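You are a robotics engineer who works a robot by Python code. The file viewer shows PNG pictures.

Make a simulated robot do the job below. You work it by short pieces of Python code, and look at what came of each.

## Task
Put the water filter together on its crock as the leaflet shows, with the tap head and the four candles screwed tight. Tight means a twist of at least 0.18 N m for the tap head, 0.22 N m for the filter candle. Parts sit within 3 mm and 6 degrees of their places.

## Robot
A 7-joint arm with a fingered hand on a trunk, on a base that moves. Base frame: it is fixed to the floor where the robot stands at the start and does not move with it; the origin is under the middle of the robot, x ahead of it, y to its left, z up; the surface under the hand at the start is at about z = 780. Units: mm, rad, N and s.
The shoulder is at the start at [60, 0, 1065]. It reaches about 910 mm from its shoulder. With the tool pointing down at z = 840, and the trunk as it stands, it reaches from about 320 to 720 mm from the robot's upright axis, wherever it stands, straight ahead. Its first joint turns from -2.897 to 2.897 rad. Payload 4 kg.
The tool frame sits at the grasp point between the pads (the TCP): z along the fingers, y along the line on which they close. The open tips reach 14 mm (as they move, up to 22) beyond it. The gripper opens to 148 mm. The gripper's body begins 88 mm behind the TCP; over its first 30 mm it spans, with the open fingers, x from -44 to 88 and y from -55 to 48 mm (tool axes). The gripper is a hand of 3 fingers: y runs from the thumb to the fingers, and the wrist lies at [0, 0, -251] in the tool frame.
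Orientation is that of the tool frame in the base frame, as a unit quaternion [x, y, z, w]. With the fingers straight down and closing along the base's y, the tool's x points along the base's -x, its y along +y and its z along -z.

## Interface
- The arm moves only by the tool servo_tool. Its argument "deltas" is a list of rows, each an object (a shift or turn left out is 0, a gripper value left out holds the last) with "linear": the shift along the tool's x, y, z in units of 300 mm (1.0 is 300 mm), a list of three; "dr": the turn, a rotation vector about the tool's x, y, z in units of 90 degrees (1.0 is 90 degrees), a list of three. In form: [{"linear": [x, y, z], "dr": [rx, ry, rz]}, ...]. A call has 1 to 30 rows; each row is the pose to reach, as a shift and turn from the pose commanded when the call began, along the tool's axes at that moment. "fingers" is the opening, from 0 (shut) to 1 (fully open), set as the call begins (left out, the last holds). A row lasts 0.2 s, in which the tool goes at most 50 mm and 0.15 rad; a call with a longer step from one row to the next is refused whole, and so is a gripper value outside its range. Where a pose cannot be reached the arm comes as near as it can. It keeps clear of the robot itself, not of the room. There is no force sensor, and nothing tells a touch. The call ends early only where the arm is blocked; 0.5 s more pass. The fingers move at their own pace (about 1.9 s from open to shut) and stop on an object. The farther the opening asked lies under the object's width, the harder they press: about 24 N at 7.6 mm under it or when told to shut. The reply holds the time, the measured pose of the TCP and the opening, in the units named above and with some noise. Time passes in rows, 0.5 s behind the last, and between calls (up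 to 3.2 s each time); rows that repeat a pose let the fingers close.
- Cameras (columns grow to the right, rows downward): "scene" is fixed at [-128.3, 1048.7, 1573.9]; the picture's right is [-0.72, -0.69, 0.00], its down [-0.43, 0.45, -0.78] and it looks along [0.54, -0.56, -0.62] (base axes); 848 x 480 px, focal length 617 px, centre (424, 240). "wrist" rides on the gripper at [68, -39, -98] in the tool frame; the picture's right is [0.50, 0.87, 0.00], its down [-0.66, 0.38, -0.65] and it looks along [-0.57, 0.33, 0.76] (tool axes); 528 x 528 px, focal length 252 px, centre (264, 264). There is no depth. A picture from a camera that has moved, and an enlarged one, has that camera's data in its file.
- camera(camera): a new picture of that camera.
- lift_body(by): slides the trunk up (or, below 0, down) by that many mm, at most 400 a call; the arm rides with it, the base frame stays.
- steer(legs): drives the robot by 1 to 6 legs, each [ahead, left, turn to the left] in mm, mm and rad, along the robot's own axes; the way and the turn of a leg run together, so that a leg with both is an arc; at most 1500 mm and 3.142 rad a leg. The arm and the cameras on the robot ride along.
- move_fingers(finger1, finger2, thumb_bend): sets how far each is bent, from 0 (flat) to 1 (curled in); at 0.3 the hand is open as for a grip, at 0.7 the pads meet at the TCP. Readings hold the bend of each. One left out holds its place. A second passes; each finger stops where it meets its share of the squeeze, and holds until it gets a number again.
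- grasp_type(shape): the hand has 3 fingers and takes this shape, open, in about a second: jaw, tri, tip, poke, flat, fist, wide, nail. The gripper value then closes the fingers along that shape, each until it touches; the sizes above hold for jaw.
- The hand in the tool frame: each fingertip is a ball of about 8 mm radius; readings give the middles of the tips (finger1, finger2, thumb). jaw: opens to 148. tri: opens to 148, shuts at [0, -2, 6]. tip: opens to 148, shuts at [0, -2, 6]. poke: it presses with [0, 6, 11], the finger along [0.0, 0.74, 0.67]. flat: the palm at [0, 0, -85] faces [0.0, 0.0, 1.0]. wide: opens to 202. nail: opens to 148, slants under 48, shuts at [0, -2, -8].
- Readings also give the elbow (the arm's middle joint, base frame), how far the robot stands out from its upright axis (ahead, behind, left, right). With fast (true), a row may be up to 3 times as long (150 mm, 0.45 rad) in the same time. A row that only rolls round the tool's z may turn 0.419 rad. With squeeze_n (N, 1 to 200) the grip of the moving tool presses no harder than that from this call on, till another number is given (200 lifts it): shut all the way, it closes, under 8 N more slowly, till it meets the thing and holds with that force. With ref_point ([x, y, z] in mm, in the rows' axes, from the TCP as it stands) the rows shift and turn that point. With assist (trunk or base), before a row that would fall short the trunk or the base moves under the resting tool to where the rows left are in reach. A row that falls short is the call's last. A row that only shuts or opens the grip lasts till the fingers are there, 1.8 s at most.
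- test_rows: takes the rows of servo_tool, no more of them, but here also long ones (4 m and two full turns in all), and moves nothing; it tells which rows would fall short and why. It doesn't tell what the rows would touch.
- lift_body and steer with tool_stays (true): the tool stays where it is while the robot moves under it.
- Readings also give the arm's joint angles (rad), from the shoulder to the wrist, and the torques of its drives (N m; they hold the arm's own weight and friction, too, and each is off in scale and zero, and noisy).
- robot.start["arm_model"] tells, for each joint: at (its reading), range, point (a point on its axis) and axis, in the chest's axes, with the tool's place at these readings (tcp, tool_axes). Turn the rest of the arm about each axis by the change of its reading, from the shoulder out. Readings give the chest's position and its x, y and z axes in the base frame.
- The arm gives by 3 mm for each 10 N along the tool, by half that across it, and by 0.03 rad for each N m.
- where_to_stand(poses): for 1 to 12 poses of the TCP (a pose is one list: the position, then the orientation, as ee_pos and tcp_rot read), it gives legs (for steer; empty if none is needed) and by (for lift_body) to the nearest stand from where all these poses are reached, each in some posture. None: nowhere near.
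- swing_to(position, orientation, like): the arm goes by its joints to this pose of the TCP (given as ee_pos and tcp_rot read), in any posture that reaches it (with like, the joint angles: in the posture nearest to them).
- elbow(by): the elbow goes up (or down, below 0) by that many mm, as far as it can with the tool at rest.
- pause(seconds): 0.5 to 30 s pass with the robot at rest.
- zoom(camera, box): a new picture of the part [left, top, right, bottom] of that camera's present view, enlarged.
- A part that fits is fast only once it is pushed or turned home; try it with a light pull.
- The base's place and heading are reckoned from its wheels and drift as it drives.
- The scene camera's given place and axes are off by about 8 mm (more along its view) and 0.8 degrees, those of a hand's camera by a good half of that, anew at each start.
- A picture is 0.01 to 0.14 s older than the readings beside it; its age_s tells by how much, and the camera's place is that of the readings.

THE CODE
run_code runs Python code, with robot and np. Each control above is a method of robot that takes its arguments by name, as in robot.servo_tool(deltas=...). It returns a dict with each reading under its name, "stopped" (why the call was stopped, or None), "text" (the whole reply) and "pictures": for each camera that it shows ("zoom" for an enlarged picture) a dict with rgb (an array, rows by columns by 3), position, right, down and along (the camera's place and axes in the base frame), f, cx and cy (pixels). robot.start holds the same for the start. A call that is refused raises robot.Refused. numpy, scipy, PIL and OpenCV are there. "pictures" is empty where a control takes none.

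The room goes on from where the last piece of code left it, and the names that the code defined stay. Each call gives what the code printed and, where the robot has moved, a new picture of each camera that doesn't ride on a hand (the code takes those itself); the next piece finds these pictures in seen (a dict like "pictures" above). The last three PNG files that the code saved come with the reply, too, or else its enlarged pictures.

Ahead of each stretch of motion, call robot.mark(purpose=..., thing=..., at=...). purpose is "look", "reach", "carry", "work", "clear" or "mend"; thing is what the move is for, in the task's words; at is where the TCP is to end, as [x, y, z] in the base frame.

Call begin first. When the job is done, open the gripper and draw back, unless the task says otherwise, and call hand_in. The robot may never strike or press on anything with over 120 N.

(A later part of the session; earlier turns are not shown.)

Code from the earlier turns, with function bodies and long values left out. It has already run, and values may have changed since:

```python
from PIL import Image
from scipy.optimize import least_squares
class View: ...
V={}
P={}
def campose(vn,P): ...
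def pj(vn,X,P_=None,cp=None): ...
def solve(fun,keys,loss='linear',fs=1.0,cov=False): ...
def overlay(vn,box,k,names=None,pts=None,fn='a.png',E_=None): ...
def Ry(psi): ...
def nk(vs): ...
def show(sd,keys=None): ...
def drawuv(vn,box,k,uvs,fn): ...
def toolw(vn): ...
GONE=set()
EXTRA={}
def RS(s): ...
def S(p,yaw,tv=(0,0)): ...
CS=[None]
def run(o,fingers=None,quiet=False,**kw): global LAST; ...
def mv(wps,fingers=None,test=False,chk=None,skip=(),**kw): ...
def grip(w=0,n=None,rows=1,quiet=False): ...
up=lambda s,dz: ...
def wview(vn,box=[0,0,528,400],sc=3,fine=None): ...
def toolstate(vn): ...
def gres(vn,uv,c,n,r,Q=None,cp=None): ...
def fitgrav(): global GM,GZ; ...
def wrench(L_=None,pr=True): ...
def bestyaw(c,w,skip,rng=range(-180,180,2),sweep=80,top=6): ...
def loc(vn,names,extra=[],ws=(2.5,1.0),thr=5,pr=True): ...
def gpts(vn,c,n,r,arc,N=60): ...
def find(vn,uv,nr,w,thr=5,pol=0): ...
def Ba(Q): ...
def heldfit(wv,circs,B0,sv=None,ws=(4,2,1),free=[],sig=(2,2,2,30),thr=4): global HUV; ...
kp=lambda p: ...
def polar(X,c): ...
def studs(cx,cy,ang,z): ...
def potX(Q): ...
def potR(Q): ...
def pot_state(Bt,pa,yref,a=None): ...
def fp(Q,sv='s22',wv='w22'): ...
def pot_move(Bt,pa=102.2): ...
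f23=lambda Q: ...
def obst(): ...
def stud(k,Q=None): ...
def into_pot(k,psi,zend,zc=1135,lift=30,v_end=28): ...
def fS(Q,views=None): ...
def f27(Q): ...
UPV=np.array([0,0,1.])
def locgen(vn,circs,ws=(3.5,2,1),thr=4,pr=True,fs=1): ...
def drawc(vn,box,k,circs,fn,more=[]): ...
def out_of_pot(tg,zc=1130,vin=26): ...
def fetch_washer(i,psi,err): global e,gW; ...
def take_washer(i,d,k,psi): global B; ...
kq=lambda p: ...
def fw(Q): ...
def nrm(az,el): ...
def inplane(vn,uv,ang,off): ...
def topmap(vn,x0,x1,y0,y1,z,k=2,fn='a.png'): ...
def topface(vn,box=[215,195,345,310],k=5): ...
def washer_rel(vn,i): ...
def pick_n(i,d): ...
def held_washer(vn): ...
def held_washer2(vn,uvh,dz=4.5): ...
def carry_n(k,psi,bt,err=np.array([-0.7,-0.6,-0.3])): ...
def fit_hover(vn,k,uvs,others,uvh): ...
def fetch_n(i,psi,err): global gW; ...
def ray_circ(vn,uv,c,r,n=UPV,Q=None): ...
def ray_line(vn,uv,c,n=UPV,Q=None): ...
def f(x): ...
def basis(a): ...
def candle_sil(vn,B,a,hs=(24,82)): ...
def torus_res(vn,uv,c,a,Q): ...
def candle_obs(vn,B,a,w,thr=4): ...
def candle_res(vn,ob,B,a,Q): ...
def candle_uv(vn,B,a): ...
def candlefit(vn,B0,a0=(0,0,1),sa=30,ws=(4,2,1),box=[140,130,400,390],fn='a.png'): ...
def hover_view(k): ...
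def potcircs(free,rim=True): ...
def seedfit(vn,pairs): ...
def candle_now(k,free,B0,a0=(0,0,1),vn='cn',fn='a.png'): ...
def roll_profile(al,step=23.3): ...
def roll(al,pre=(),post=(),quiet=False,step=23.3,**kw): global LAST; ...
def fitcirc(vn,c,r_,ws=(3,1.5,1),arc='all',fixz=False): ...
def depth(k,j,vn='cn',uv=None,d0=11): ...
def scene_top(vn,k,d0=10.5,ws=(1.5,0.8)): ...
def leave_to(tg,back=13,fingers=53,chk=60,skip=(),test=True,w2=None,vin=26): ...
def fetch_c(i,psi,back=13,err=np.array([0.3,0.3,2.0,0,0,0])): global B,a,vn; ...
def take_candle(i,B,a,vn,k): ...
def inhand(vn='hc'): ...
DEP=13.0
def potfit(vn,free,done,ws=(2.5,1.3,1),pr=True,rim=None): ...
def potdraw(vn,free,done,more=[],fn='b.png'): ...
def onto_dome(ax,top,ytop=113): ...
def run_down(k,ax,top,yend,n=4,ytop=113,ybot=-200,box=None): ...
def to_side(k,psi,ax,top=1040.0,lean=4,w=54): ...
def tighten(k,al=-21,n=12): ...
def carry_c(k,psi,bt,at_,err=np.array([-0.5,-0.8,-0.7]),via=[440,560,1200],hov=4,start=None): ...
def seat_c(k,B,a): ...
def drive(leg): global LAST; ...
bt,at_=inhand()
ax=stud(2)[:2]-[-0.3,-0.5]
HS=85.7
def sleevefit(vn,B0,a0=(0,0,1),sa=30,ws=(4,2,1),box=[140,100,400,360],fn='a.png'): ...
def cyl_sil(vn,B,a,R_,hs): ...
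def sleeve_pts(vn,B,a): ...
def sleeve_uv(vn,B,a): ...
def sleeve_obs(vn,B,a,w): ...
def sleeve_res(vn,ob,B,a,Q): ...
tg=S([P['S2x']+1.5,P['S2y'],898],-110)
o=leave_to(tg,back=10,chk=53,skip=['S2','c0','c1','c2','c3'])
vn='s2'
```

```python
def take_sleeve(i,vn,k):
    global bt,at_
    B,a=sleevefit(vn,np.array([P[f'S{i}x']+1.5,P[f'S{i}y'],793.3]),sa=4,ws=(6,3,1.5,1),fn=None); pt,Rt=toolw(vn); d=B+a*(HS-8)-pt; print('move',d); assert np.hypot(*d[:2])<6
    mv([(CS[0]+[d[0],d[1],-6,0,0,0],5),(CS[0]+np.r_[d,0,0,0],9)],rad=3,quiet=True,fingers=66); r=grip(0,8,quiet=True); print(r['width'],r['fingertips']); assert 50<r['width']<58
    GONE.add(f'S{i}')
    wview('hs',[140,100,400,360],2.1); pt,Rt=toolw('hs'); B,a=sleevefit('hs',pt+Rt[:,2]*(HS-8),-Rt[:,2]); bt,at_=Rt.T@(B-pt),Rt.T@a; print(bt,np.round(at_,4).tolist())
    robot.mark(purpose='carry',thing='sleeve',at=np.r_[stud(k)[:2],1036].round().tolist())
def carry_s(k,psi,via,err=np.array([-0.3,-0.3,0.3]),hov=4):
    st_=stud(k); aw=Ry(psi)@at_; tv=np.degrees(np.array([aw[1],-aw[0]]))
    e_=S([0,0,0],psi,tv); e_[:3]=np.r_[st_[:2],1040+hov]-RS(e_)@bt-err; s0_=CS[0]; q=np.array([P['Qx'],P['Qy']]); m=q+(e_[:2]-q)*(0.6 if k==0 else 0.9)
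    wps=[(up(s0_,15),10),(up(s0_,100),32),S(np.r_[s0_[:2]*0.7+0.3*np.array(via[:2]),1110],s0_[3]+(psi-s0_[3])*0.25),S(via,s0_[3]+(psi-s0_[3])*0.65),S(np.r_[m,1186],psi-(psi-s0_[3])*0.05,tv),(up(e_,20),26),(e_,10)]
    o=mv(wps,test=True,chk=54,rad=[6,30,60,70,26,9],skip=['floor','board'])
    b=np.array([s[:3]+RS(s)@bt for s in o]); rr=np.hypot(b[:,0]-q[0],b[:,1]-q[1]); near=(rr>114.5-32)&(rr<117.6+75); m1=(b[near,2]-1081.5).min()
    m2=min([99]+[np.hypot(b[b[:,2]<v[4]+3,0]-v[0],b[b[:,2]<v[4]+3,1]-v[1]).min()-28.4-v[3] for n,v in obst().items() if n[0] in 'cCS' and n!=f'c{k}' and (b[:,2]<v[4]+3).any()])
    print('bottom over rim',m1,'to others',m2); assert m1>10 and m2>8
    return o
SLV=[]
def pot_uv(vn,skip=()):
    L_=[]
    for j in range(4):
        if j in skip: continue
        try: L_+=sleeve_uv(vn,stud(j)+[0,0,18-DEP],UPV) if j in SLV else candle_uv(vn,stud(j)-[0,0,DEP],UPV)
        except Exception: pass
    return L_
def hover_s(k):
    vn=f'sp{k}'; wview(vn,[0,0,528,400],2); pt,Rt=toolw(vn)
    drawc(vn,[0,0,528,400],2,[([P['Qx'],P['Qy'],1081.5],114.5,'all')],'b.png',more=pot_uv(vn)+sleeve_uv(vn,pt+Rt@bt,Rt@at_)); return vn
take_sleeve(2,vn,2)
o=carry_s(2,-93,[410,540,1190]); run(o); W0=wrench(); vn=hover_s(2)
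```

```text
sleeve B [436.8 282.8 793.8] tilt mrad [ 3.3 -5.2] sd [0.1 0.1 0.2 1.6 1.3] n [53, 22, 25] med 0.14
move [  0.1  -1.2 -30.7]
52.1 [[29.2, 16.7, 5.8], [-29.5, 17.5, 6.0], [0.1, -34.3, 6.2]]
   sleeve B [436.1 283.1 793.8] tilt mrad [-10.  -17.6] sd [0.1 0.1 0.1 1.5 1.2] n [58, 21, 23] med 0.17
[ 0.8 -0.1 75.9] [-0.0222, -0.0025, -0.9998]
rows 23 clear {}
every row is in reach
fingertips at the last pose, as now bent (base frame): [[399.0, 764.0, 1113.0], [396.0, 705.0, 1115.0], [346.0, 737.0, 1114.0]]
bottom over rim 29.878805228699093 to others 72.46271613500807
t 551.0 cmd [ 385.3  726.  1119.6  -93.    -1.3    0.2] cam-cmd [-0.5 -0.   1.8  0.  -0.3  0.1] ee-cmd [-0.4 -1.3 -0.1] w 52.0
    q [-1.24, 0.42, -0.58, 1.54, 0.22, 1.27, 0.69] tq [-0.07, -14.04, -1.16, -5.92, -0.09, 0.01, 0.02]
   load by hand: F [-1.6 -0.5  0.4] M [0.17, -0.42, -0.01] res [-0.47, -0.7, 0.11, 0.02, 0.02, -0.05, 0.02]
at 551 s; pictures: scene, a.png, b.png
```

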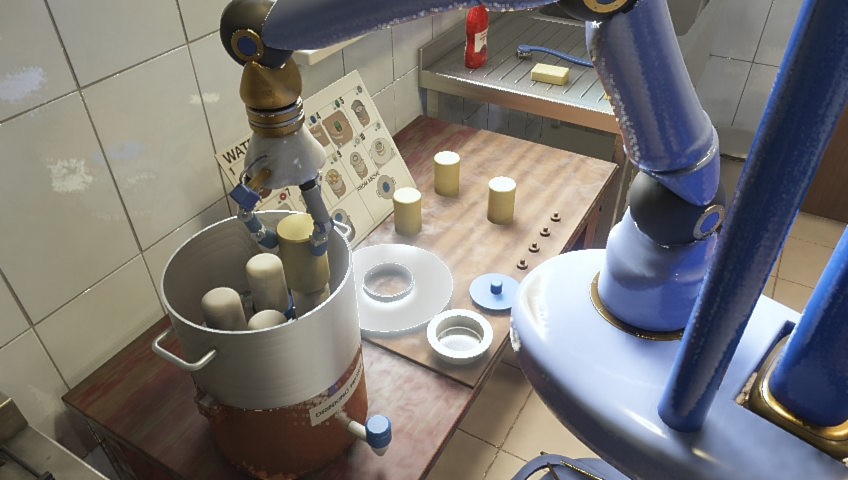

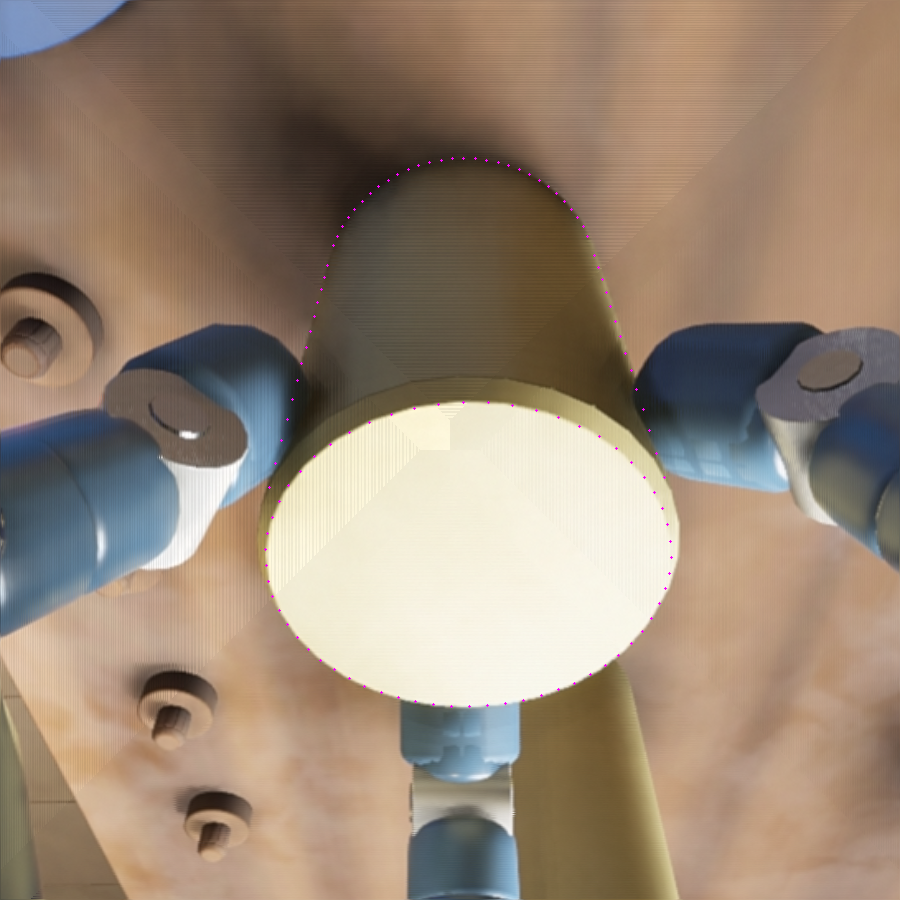

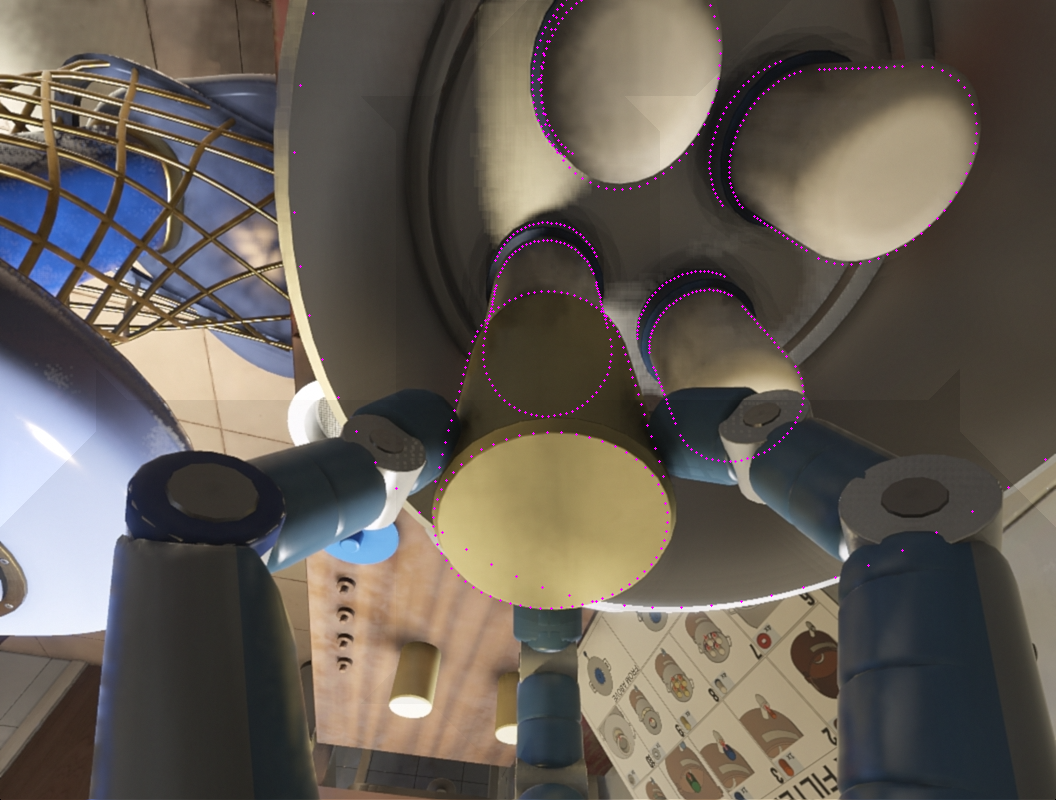

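```python
def potfit2(vn,ws=(4,2,1),pr=True,skip=()):
    for w in ws:
        co=[];so=[]
        for j in range(4):
            if j in skip: continue
            try:
                if j in SLV: so.append((j,sleeve_obs(vn,stud(j)+[0,0,18-DEP],UPV,w)))
                else: co.append((j,candle_obs(vn,stud(j)-[0,0,DEP],UPV,w)))
            except Exception as e: pass
        ro=[(r_,find(vn,*gpts(vn,np.array([P['Qx'],P['Qy'],1081.5]),UPV,r_,'all',N=120),w*1.3,6)) for r_ in (114.5,117.6)]
        def f(Q):
            o=[]
            for j,ob in co:
                try: o.append(candle_res(vn,ob,stud(j)-[0,0,DEP],UPV,Q)/0.8)
                except ValueError: pass
            for j,ob in so:
                try: o.append(sleeve_res(vn,ob,stud(j)+[0,0,18-DEP],UPV,Q)/2.0)
                except ValueError: pass
            return np.concatenate(o+[gres(vn,e,np.array([P['Qx'],P['Qy'],1081.5]),UPV,r_,Q)/1.0 for r_,e in ro if len(e)])
        sd=solve(f,nk([vn]),loss='cauchy')
    if pr: show(sd); print('    n',len(f(P)),'med',np.median(np.abs(f(P))).round(2))
    e=toolstate(vn)-CS[0]; print('   tool-cmd',e); return e
def aim_s(k,vn):
    e=potfit2(vn); pt,Rt=toolw(vn); B,a=sleevefit(vn,pt+Rt@bt,Rt@at_,fn=None); d=np.r_[stud(k)[:2],953.1-DEP+18]-B; print('to go',d,'in hand',Rt.T@(B-pt))
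    drawc(vn,[0,0,528,400],2,[([P['Qx'],P['Qy'],1081.5],114.5,'all')],'b.png',more=pot_uv(vn)+sleeve_uv(vn,B,a)); return d,a
def slide_s(d,a,extra=0.5):
    c=CS[0]+[d[0],d[1],0,0,0,0]; t=np.r_[-a[:2]*76,0,0,0,0]
    mv([(up(c,-5),5),(up(c,-22)+t*0.5,8),(up(c,-45)+t,14),(up(c,d[2]+8)+t,14),(up(c,d[2]-extra)+t,4)],rad=4); return wrench()
d,a=aim_s(2,vn); assert np.hypot(*d[:2])<4 and np.abs(a[:2]).max()<0.03
w=slide_s(d,a)
wview('sn',[0,0,528,400],2); e=potfit2('sn',skip=[2]); pt,Rt=toolw('sn'); B,a=sleevefit('sn',pt+Rt@bt,Rt@at_); print(B-np.r_[stud(2)[:2],958.1],'in hand',Rt.T@(B-pt))
```

```text
sp2_x=0.0±0.1, sp2_y=-1.5±0.3, sp2_z=-1.7±0.1, sp2_rx=0.8±1.1, sp2_ry=-4.9±0.6, sp2_rz=2.7±0.9
    n 445 med 0.18
   tool-cmd [ 0.2 -1.3  0.2  0.2 -0.2 -0.2]
   sleeve B [ 386.4  723.6 1044.1] tilt mrad [-4.9  5.8] sd [0.1 0.1 0.1 1.3 1. ] n [58, 28, 21] med 0.15
to go [ -1.8   1.2 -86. ] in hand [ 1.   0.9 75.8]
t 553.4 cmd [ 383.9  726.7 1033.2  -93.    -1.3    0.2] cam-cmd [-3.1  0.3  0.9 -0.1 -0.2  0. ] ee-cmd [-0.5 -1.1 -0.1] w 52.8
    q [-1.22, 0.51, -0.53, 1.69, 0.27, 1.04, 0.66] tq [0.3, -13.82, -1.14, -5.19, -0.05, 0.13, -0.03]
   load by hand: F [-0.1  0.2 -1. ] M [-0.04, 0.09, 0.03] res [-0.1, 0.52, 0.3, 0.29, 0.05, 0.08, -0.03]
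sn_x=2.2±0.2, sn_y=-1.7±0.2, sn_z=-0.5±0.1, sn_rx=0.7±1.0, sn_ry=-1.4±0.9, sn_rz=3.5±1.0
    n 255 med 0.23
   tool-cmd [-0.6 -1.2  0.4  0.1 -0.2 -0.1]
   sleeve B [383.6 725.2 958.2] tilt mrad [9.4 0.8] sd [0.1 0.1 0.1 1.6 1.3] n [59, 29, 21] med 0.23
[-1.   0.4  0.1] in hand [ 1.6  0.4 75.3]
at 553 s; pictures: scene, b.png, a.png
```

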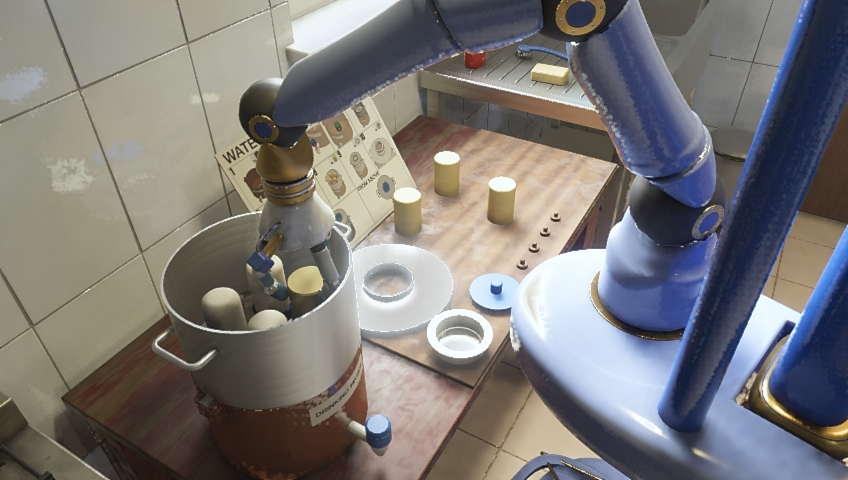

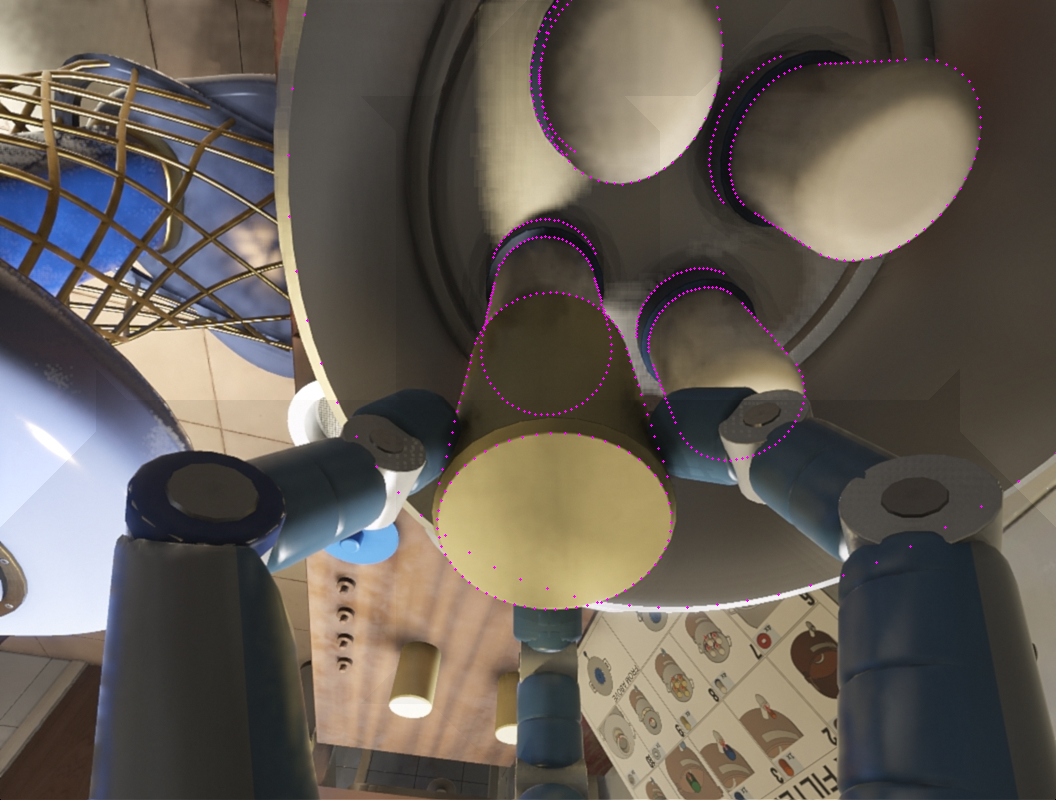

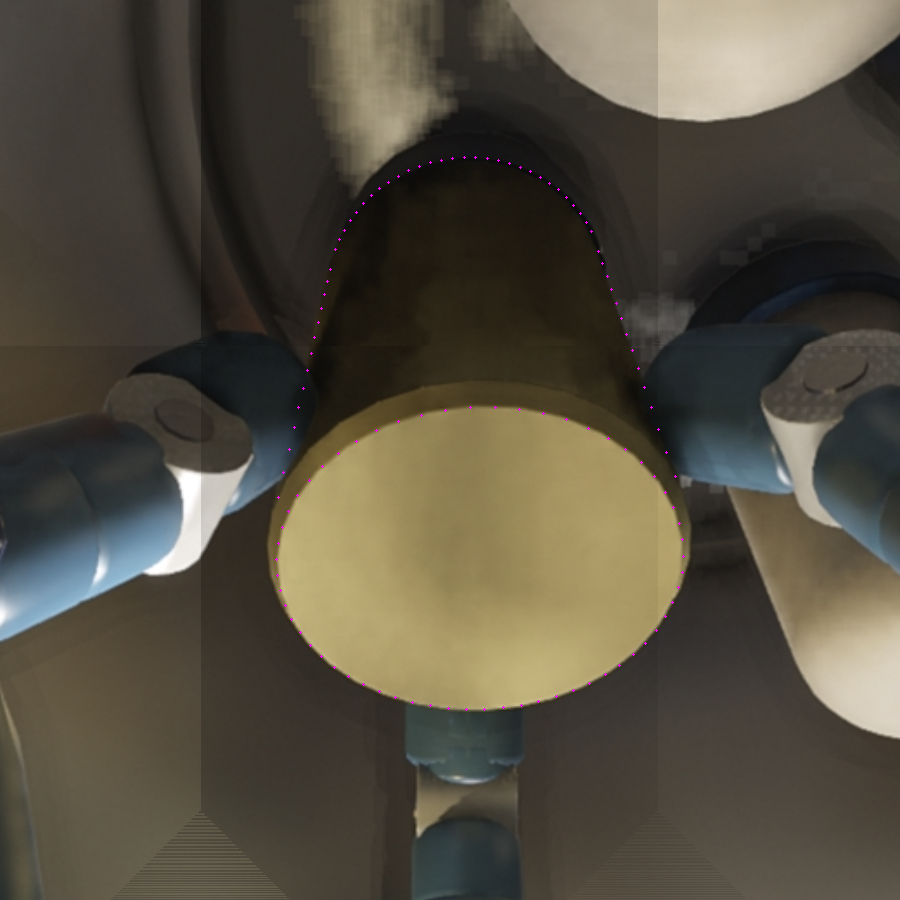

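```python
mv([up(CS[0],-2.5)],v=2.5); wrench()
wview('sn',[0,0,528,400],2); e=potfit2('sn',skip=[2]); pt,Rt=toolw('sn'); B,a=sleevefit('sn',pt+Rt@bt,Rt@at_,fn=None); print(B-np.r_[stud(2)[:2],958.1],'in hand',Rt.T@(B-pt))
```

```text
t 554.1 cmd [ 383.9  726.7 1030.7  -93.    -1.3    0.2] cam-cmd [-1.5 -0.6  3.  -0.1 -0.1 -0.2] ee-cmd [-2.4 -1.1  2.2] w 52.7
    q [-1.22, 0.51, -0.52, 1.7, 0.27, 1.03, 0.66] tq [-0.8, -12.12, -0.32, -4.51, 0.11, 0.12, 0.03]
   load by hand: F [-1.2  2.  -4.3] M [-0.38, -0.12, -0.02] res [-1.2, 2.19, 1.11, 0.97, 0.21, 0.07, 0.03]
sn_x=-0.2±0.2, sn_y=-1.1±0.2, sn_z=-0.9±0.1, sn_rx=1.5±1.0, sn_ry=-0.6±1.0, sn_rz=3.3±0.9
    n 251 med 0.25
   tool-cmd [-1.3 -1.4  2.   0.1 -0.  -0.2]
   sleeve B [383.5 725.2 957.8] tilt mrad [ 3.5 -7.7] sd [0.1 0.1 0.1 1.4 1.3] n [60, 30, 22] med 0.18
[-1.1  0.4 -0.3] in hand [ 1.6  0.9 74.9]
at 554 s; pictures: scene, 1549_zoom.png, 1550_zoom.png, 1551_zoom.png
```

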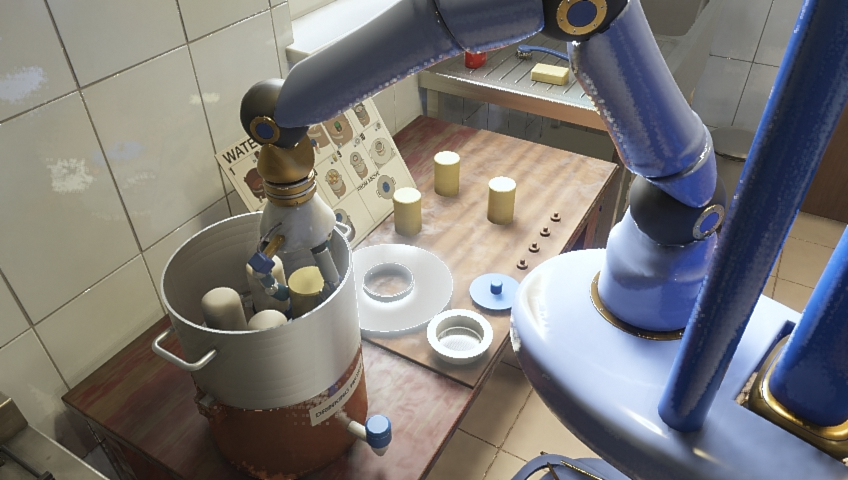

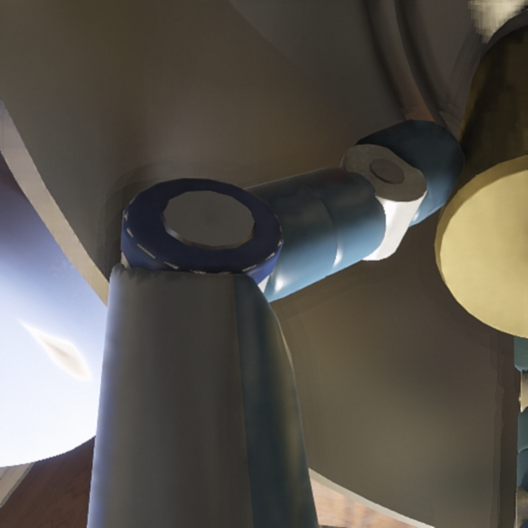

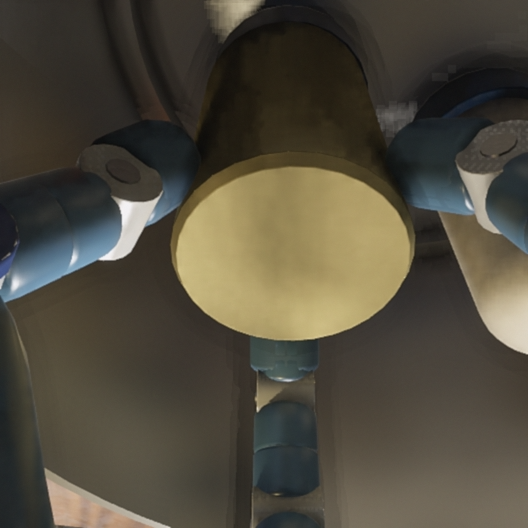

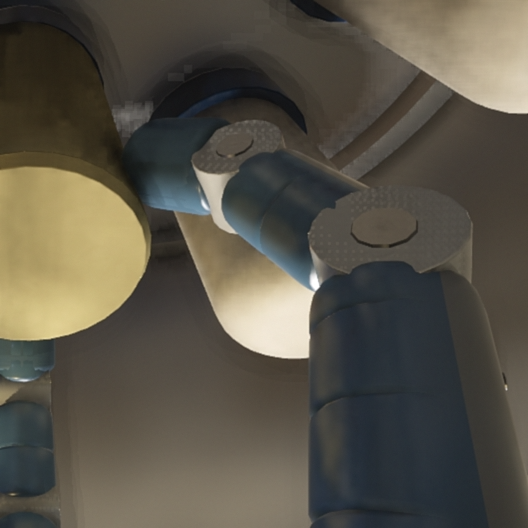

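```python
def fetch_s(i,psi,k_done):
    SLV.append(k_done); EXTRA[f'c{k_done}']=(stud(k_done)[0],stud(k_done)[1],0,28.4,1044)
    robot.mark(purpose='reach',thing='sleeve',at=[round(P[f'S{i}x']),round(P[f'S{i}y']),872])
    tg=S([P[f'S{i}x']+1.5,P[f'S{i}y']-0.7,893],psi)
    o=leave_to(tg,back=0,chk=61,skip=[f'S{i}',f'c{k_done}']); run(o,fingers=61)
    vn=f's{i}'; wview(vn,[140,100,400,360],2.1); return vn
vn=fetch_s(1,-130,2)
take_sleeve(1,vn,3)
o=carry_s(3,-123,[470,540,1190]); run(o); W0=wrench(); vn=hover_s(3)
d,a=aim_s(3,vn)
```

```text
rows 27 clear {'pot': (0.7, 'th0', [384.0, 727.0, 1031.0])}
every row is in reach
fingertips at the last pose, as now bent (base frame): [[517.0, 182.0, 889.0], [479.0, 136.0, 889.0], [459.0, 192.0, 890.0]]
t 560.6 cmd [ 484.   160.9  893.  -130.     0.     0. ] cam-cmd [-0.1  1.5  3.   0.3 -0.2  0.1] ee-cmd [ 0.4 -2.2  2.2] w 60.5
    q [0.01, 0.83, -0.65, 1.76, 0.67, 0.79, -0.3] tq [0.76, -16.61, -3.26, -4.46, -0.17, 0.12, 0.06]
   sleeve B [483.  162.4 792.7] tilt mrad [ 2.3 -8.5] sd [0.1 0.1 0.2 1.5 1.2] n [55, 29, 28] med 0.14
move [ -0.8  -0.6 -25.6]
52.4 [[30.9, 17.5, 5.9], [-29.1, 17.2, 5.9], [-0.2, -34.6, 5.5]]
   sleeve B [484.6 161.7 793.4] tilt mrad [ -4.8 -17.1] sd [0.1 0.1 0.1 1.4 1. ] n [57, 25, 19] med 0.11
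[ 1.8 -0.1 77.3] [-0.0187, 0.0102, -0.9998]
rows 25 clear {}
every row is in reach
fingertips at the last pose, as now bent (base frame): [[489.0, 769.0, 1115.0], [458.0, 719.0, 1116.0], [430.0, 771.0, 1115.0]]
bottom over rim 28.603714436537075 to others 25.0819622340628
t 568.7 cmd [ 463.9  742.2 1121.  -123.    -1.2    0.1] cam-cmd [-0.   0.8  2.2  0.  -0.2  0.4] ee-cmd [ 0.4 -1.8  0.7] w 51.9
    q [-1.13, 0.68, -0.71, 1.19, 0.41, 1.43, 1.05] tq [0.44, -16.83, -2.09, -5.73, -0.04, 0.03, 0.01]
   load by hand: F [ 0.3  0.4 -0.2] M [-0.04, 0.08, -0.01] res [0.04, 0.11, 0.34, -0.02, 0.07, -0.02, 0.01]
sp3_x=0.1±0.3, sp3_y=-1.5±0.3, sp3_z=-2.4±0.2, sp3_rx=-0.9±1.3, sp3_ry=0.1±1.2, sp3_rz=3.8±1.0
    n 398 med 0.21
   tool-cmd [ 0.4 -0.8 -0.1  0.2 -0.3  0.4]
   sleeve B [ 463.8  740.9 1043.7] tilt mrad [20.8 12.8] sd [0.1 0.1 0.1 1.2 0.9] n [52, 29, 18] med 0.11
to go [  0.5   1.  -85.6] in hand [ 1.4 -0.6 77.1]
at 569 s; pictures: scene, a.png, b.png
```

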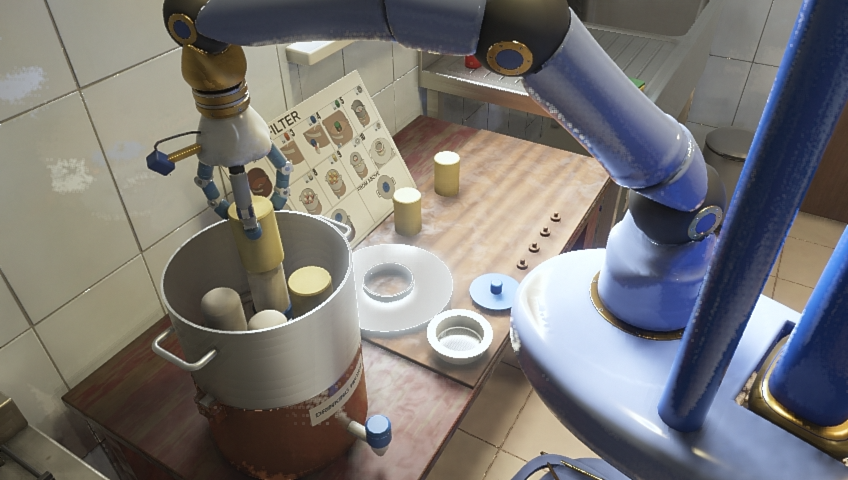

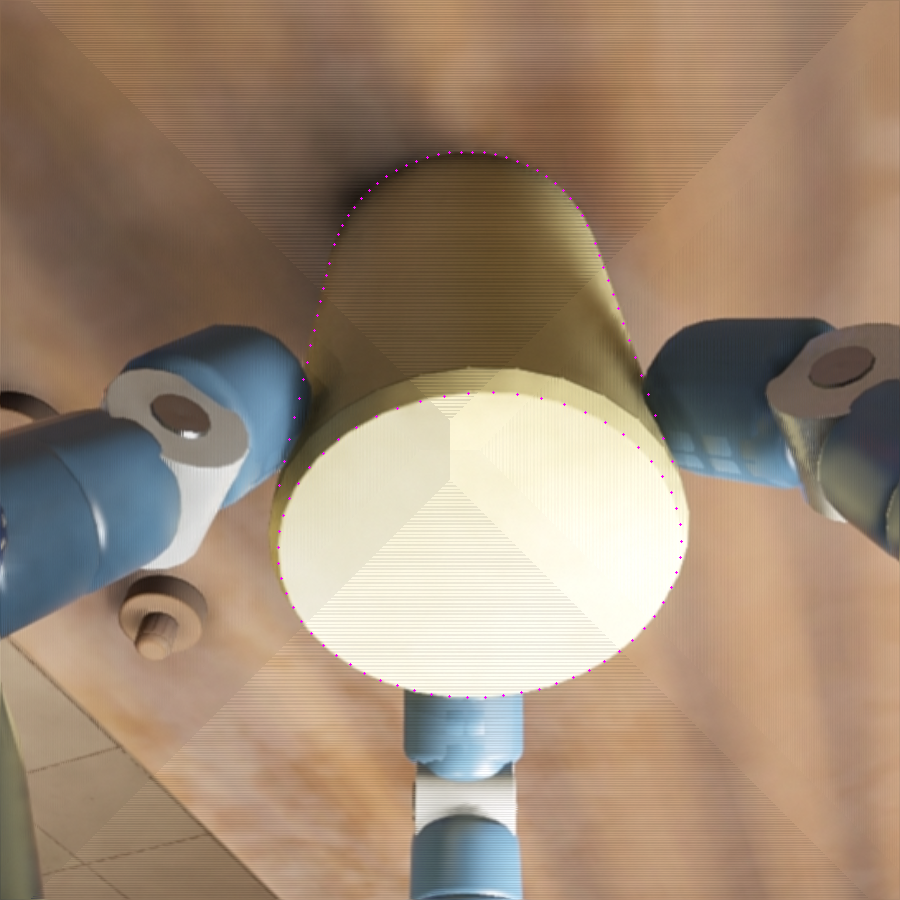

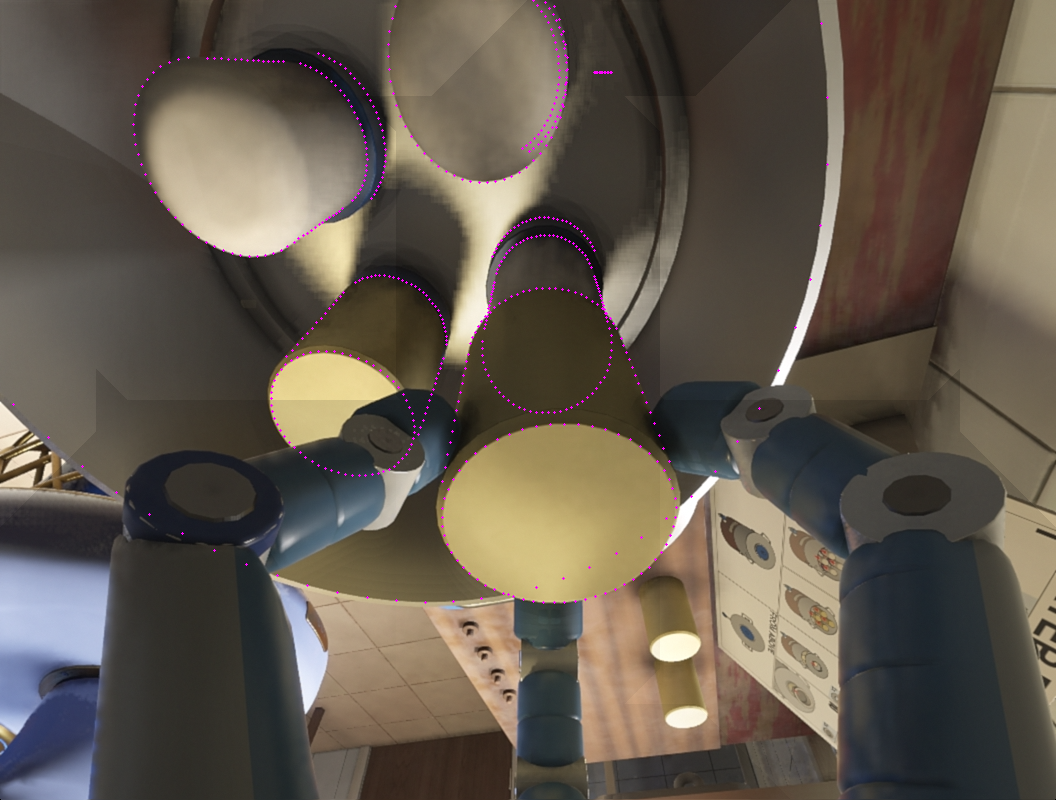

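```python
def check_s(k):
    wview('sn',[0,0,528,400],1.5); e=potfit2('sn',skip=[k],pr=False); pt,Rt=toolw('sn'); B,a=sleevefit('sn',pt+Rt@bt,Rt@at_); r=B-np.r_[stud(k)[:2],958.1]; print('seat error',r); return r
w=slide_s(d,a,extra=2.5); r=check_s(3)
```

```text
t 571.4 cmd [ 462.8  742.2 1032.9 -123.    -1.2    0.1] cam-cmd [-0.6  0.6  1.9  0.  -0.2  0. ] ee-cmd [-1.  -0.9  2.6] w 52.4
    q [-1.14, 0.74, -0.66, 1.37, 0.44, 1.2, 1.02] tq [-0.53, -16.61, -1.15, -4.75, 0.45, 0.68, 0.07]
   load by hand: F [-2.2  0.9 -1.4] M [0.03, 0.24, -0.07] res [-0.93, 0.79, 1.46, 0.72, 0.56, 0.63, 0.07]
   tool-cmd [-0.6 -0.8  1.5  0.2 -0.2 -0.1]
   sleeve B [464.4 742.3 958.2] tilt mrad [-9.6 -6. ] sd [0.1 0.1 0.1 1.4 1.1] n [59, 28, 23] med 0.19
seat error [0.  0.5 0.1]
at 571 s; pictures: scene, a.png
```

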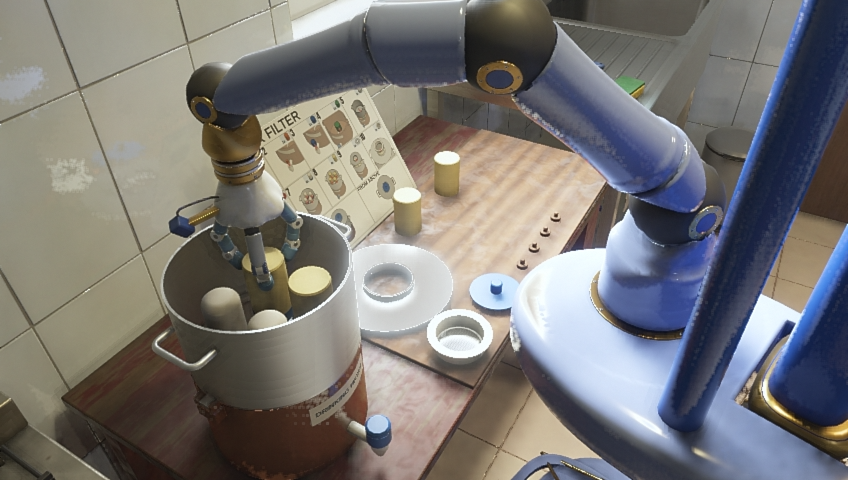

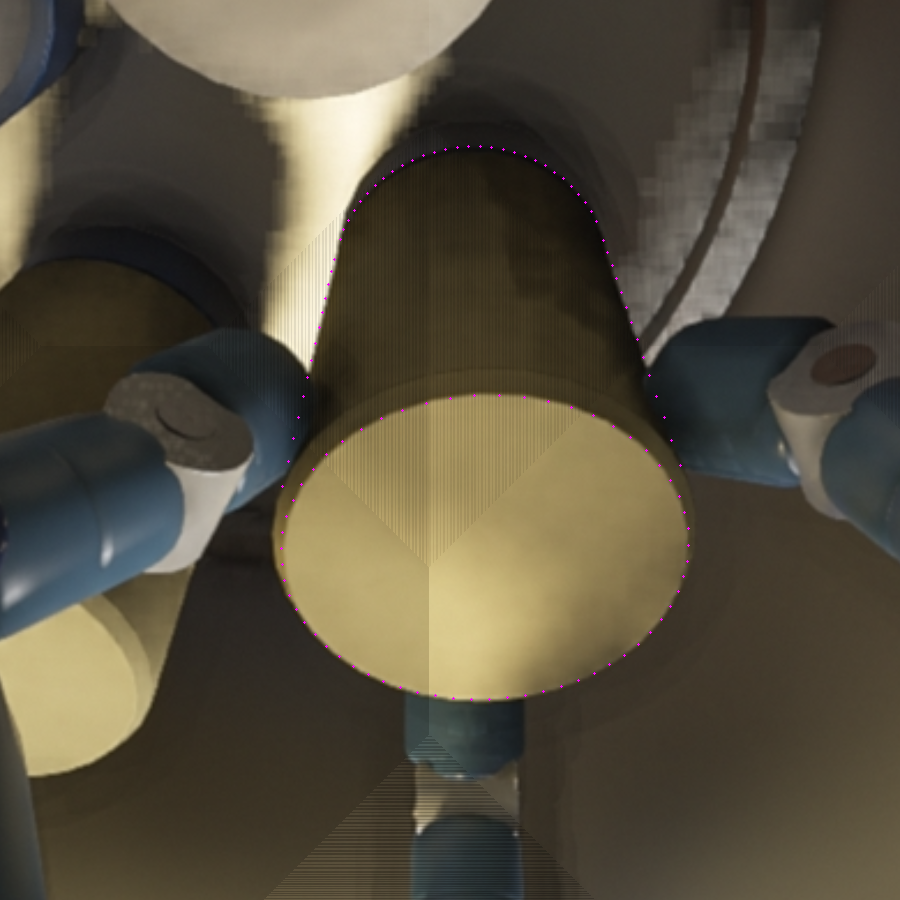

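```python
vn=fetch_s(4,-95,3)
take_sleeve(4,vn,1)
o=carry_s(1,-63,[450,560,1190]); run(o); W0=wrench(); vn=hover_s(1)
d,a=aim_s(1,vn)
```

```text
rows 24 clear {'pot': (3.7, 'f10', [463.0, 742.0, 1033.0])}
every row is in reach
fingertips at the last pose, as now bent (base frame): [[620.0, 364.0, 888.0], [616.0, 305.0, 888.0], [568.0, 338.0, 888.0]]
t 576.5 cmd [602.4 324.1 893.  -95.    0.    0. ] cam-cmd [ 0.1  0.8  1.2 -0.2 -0.4  0.2] ee-cmd [-1.6 -1.7 -1.7] w 61.2
    q [-0.22, 0.94, -0.54, 1.44, 0.55, 0.91, -0.38] tq [0.51, -19.62, -2.63, -4.75, -0.03, 0.04, 0.0]
   sleeve B [603.1 324.9 793.4] tilt mrad [7.  1.9] sd [0.1 0.2 0.1 1.5 1.7] n [58, 25, 24] med 0.17
move [  1.1   0.1 -23.1]
54.2 [[28.7, 16.5, 6.5], [-30.2, 17.0, 4.6], [-0.2, -34.3, 5.3]]
   sleeve B [602.1 325.4 793.4] tilt mrad [ -3.1 -12.3] sd [0.1 0.1 0.1 1.4 1.1] n [58, 24, 21] med 0.15
[ 0.5  0.1 77.7] [-0.0202, -0.0051, -0.9998]
rows 25 clear {}
every row is in reach
fingertips at the last pose, as now bent (base frame): [[364.0, 849.0, 1115.0], [391.0, 796.0, 1117.0], [332.0, 799.0, 1117.0]]
bottom over rim 28.11815568023735 to others 24.95726432705669
t 585.0 cmd [ 367.7  805.9 1121.4  -63.    -1.2   -0.3] cam-cmd [-0.6 -0.5  0.1 -0.2 -0.5 -0. ] ee-cmd [-0.8 -0.6  0.1] w 53.9
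    q [-1.2, 0.55, -0.4, 1.3, 0.19, 1.35, 0.35] tq [0.27, -16.47, -1.03, -6.48, -0.08, 0.13, 0.07]
   load by hand: F [-0.1  0.5  1.3] M [-0.16, 0.03, -0.07] res [-0.13, -0.42, 0.01, -0.43, 0.03, 0.07, 0.07]
sp1_x=-0.0±0.2, sp1_y=-1.1±0.3, sp1_z=-0.6±0.2, sp1_rx=-1.2±1.1, sp1_ry=-1.5±0.9, sp1_rz=1.6±1.6
    n 343 med 0.14
   tool-cmd [-0.4 -1.6 -0.4 -0.1 -0.5 -0.1]
   sleeve B [ 367.4  802.5 1043.2] tilt mrad [-6.  11.7] sd [0.1 0.1 0.1 1.  1.1] n [56, 30, 21] med 0.13
to go [  0.2   2.  -85.1] in hand [ 0.7 -0.  77.8]
at 585 s; pictures: scene, a.png, b.png
```

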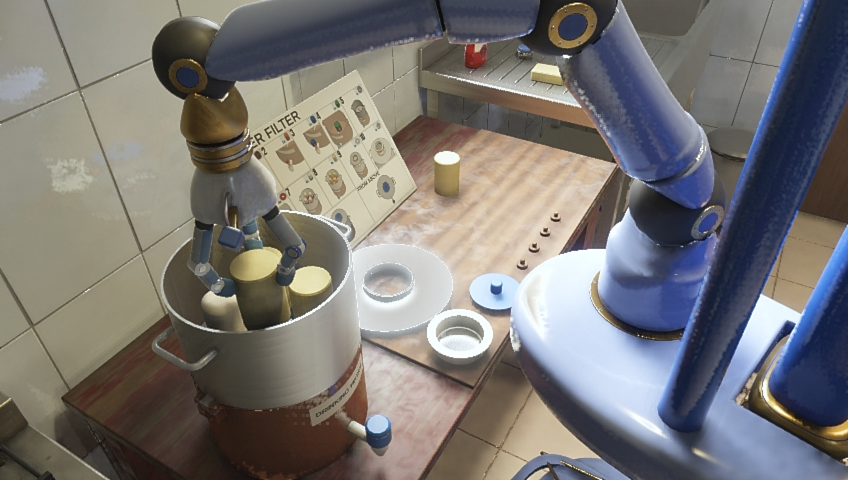

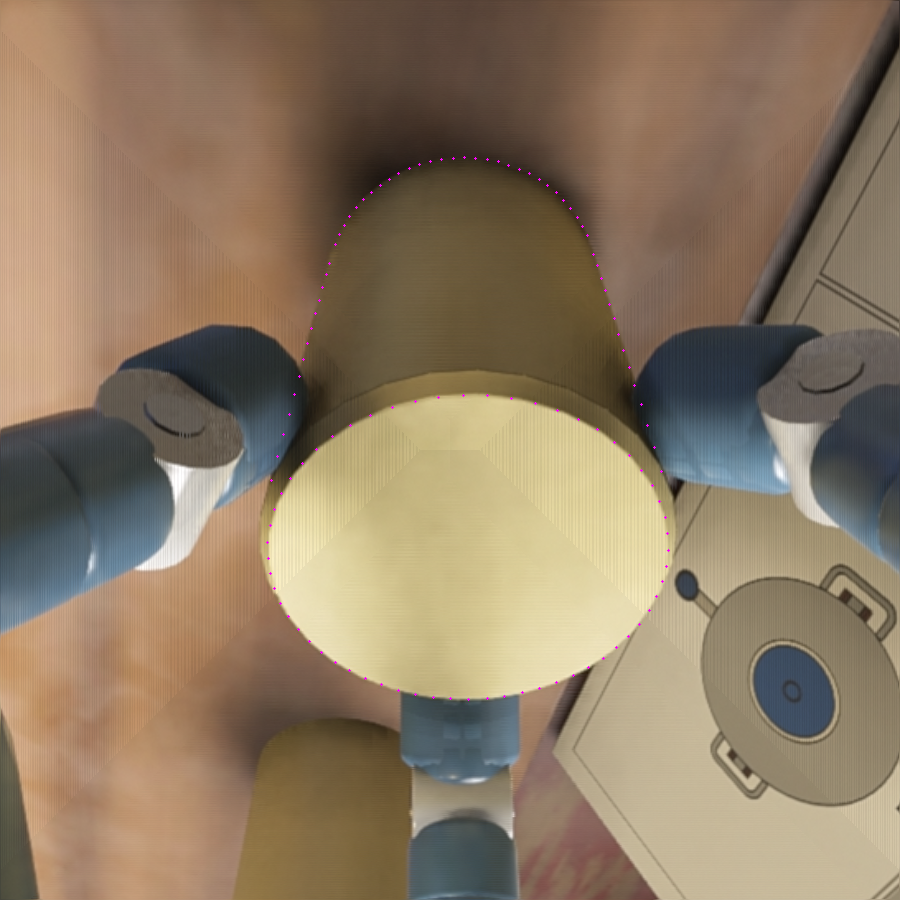

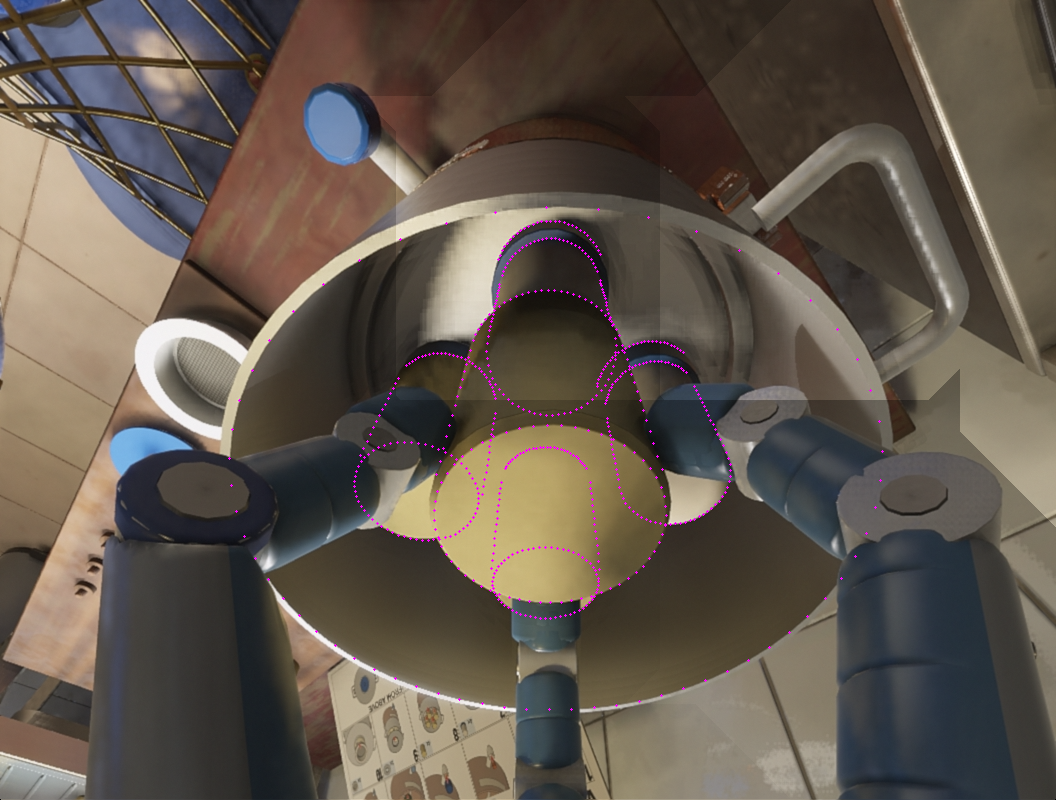

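```python
w=slide_s(d,a,extra=2.5)
V['sx']=View('scene',1); V['sx'].cover([190,240,340,340],4)
def sleeve_scene(vn,k):
    c,n_,m_=np.r_[stud(k)[:2],958.1+HS],0,0
    for w in (2,1):
        e=find(vn,*gpts(vn,c,UPV,27.1,'all'),w,5,-1)
        x=least_squares(lambda x:gres(vn,e,np.r_[stud(k)[:2]+x[1]*np.array([.72,.69]),x[0]],UPV,27.1)/0.15,[c[2],0],loss='cauchy').x; c=np.r_[stud(k)[:2]+x[1]*np.array([.72,.69]),x[0]]
    print('sleeve',k,'top z',x.round(1),len(e)); return c
cs=[sleeve_scene('sx',k) for k in (1,2,3)]
drawc('sx',[190,240,340,340],6,[(c,27.1,'all') for c in cs],'a.png')
```

```text
t 587.8 cmd [ 368.3  807.  1033.7  -63.    -1.2   -0.3] cam-cmd [-1.   1.1  2.5  0.3  0.1  0.1] ee-cmd [-1.9 -0.9  2.2] w 53.8
    q [-1.18, 0.62, -0.36, 1.45, 0.21, 1.12, 0.32] tq [0.07, -15.69, -0.18, -4.72, 0.23, -0.11, -0.04]
   load by hand: F [-1.1 -0.2 -3.5] M [0.41, -0.1, 0.05] res [-0.33, 1.09, 0.92, 1.02, 0.33, -0.16, -0.04]
sleeve 1 top z [1042.9    0.4] 37
sleeve 2 top z [1042.9   -0.9] 45
sleeve 3 top z [1041.7    1.1] 7
at 588 s; pictures: scene, a.png
```

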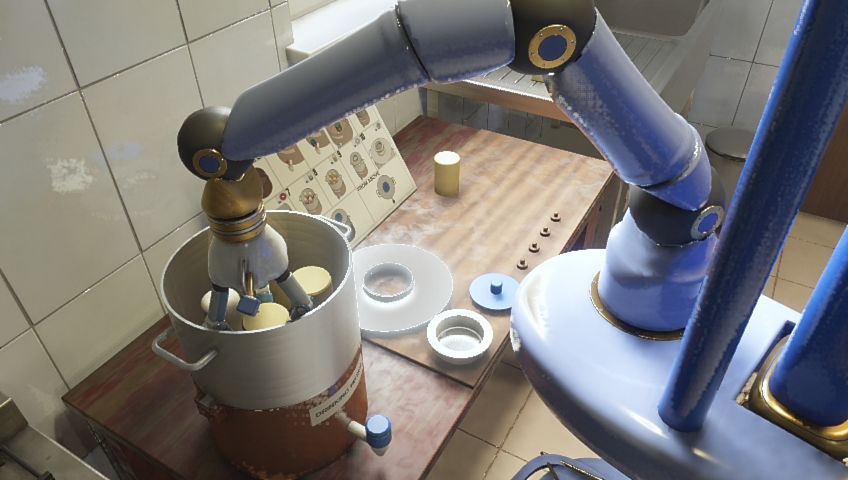

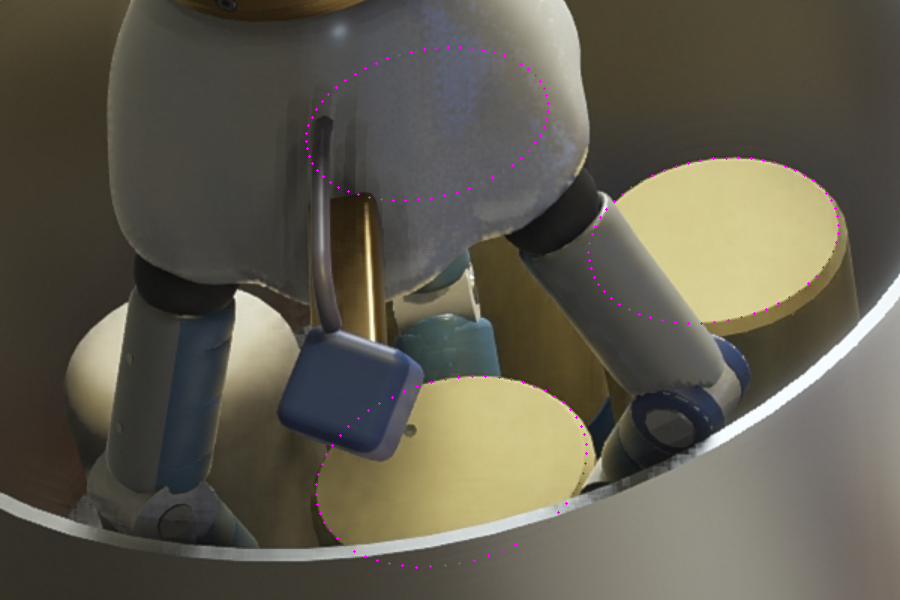

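```python
vn=fetch_s(3,-80,1)
take_sleeve(3,vn,0)
o=carry_s(0,-33,[470,560,1190],err=np.array([-0.3,-1.0,0.0])); run(o); W0=wrench(); vn=hover_s(0)
d,a=aim_s(0,vn)
```

```text
rows 29 clear {'pot': (-0.8, 'f10', [368.0, 807.0, 1034.0]), 'hd02': (13.0, 'f11', [368.0, 807.0, 1034.0])}
every row is in reach
fingertips at the last pose, as now bent (base frame): [[651.0, 201.0, 888.0], [661.0, 143.0, 890.0], [606.0, 164.0, 889.0]]
t 594.2 cmd [639.8 158.6 893.  -80.    0.    0. ] cam-cmd [-0.6  0.3  1.4  0.1 -0.3  0.3] ee-cmd [-1.2 -0.5  1.5] w 60.3
    q [0.16, 1.16, -0.51, 0.94, 0.51, 1.15, -0.78] tq [0.09, -22.72, -2.31, -4.98, -0.18, 0.05, 0.05]
   sleeve B [639.8 159.3 792.7] tilt mrad [ 4.5 -4. ] sd [0.1 0.1 0.1 1.3 1.2] n [59, 30, 28] med 0.14
move [  1.    0.1 -24. ]
52.6 [[28.7, 17.3, 5.7], [-29.9, 17.1, 5.8], [-0.5, -34.8, 6.4]]
   sleeve B [639.4 160.1 793. ] tilt mrad [ -0.2 -22.2] sd [0.1 0.1 0.1 1.2 1.2] n [59, 29, 21] med 0.14
[ 1.5  0.5 77.4] [-0.0259, -0.0083, -0.9996]
rows 28 clear {}
every row is in reach
fingertips at the last pose, as now bent (base frame): [[426.0, 863.0, 1115.0], [476.0, 831.0, 1116.0], [423.0, 803.0, 1116.0]]
bottom over rim 28.845042654619192 to others 25.232750288321597
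t 602.8 cmd [ 447.3  822.9 1121.4  -33.    -1.2   -1. ] cam-cmd [-0.9  1.1 -0.4  0.1 -0.   0. ] ee-cmd [-1.7 -0.3 -1.3] w 53.1
    q [-0.97, 0.77, -0.25, 0.91, 0.14, 1.49, -0.22] tq [0.02, -20.18, -0.48, -6.46, -0.12, 0.01, 0.03]
   load by hand: F [-0.8  0.   1.1] M [0.01, -0.22, -0.02] res [-0.38, -0.9, 0.14, -0.32, 0.0, -0.03, 0.03]
sp0_x=0.7±0.4, sp0_y=-1.2±0.3, sp0_z=-1.7±0.2, sp0_rx=-2.4±1.5, sp0_ry=1.7±1.6, sp0_rz=3.3±1.5
    n 353 med 0.19
   tool-cmd [-0.4 -0.1 -2.2  0.3 -0.2  0.1]
   sleeve B [ 447.6  821.1 1042.1] tilt mrad [-1.6 15.3] sd [0.1 0.1 0.1 1.1 1.5] n [54, 28, 14] med 0.19
to go [ -0.2   0.4 -84. ] in hand [ 0.5 -0.2 77.2]
at 603 s; pictures: scene, a.png, b.png
```

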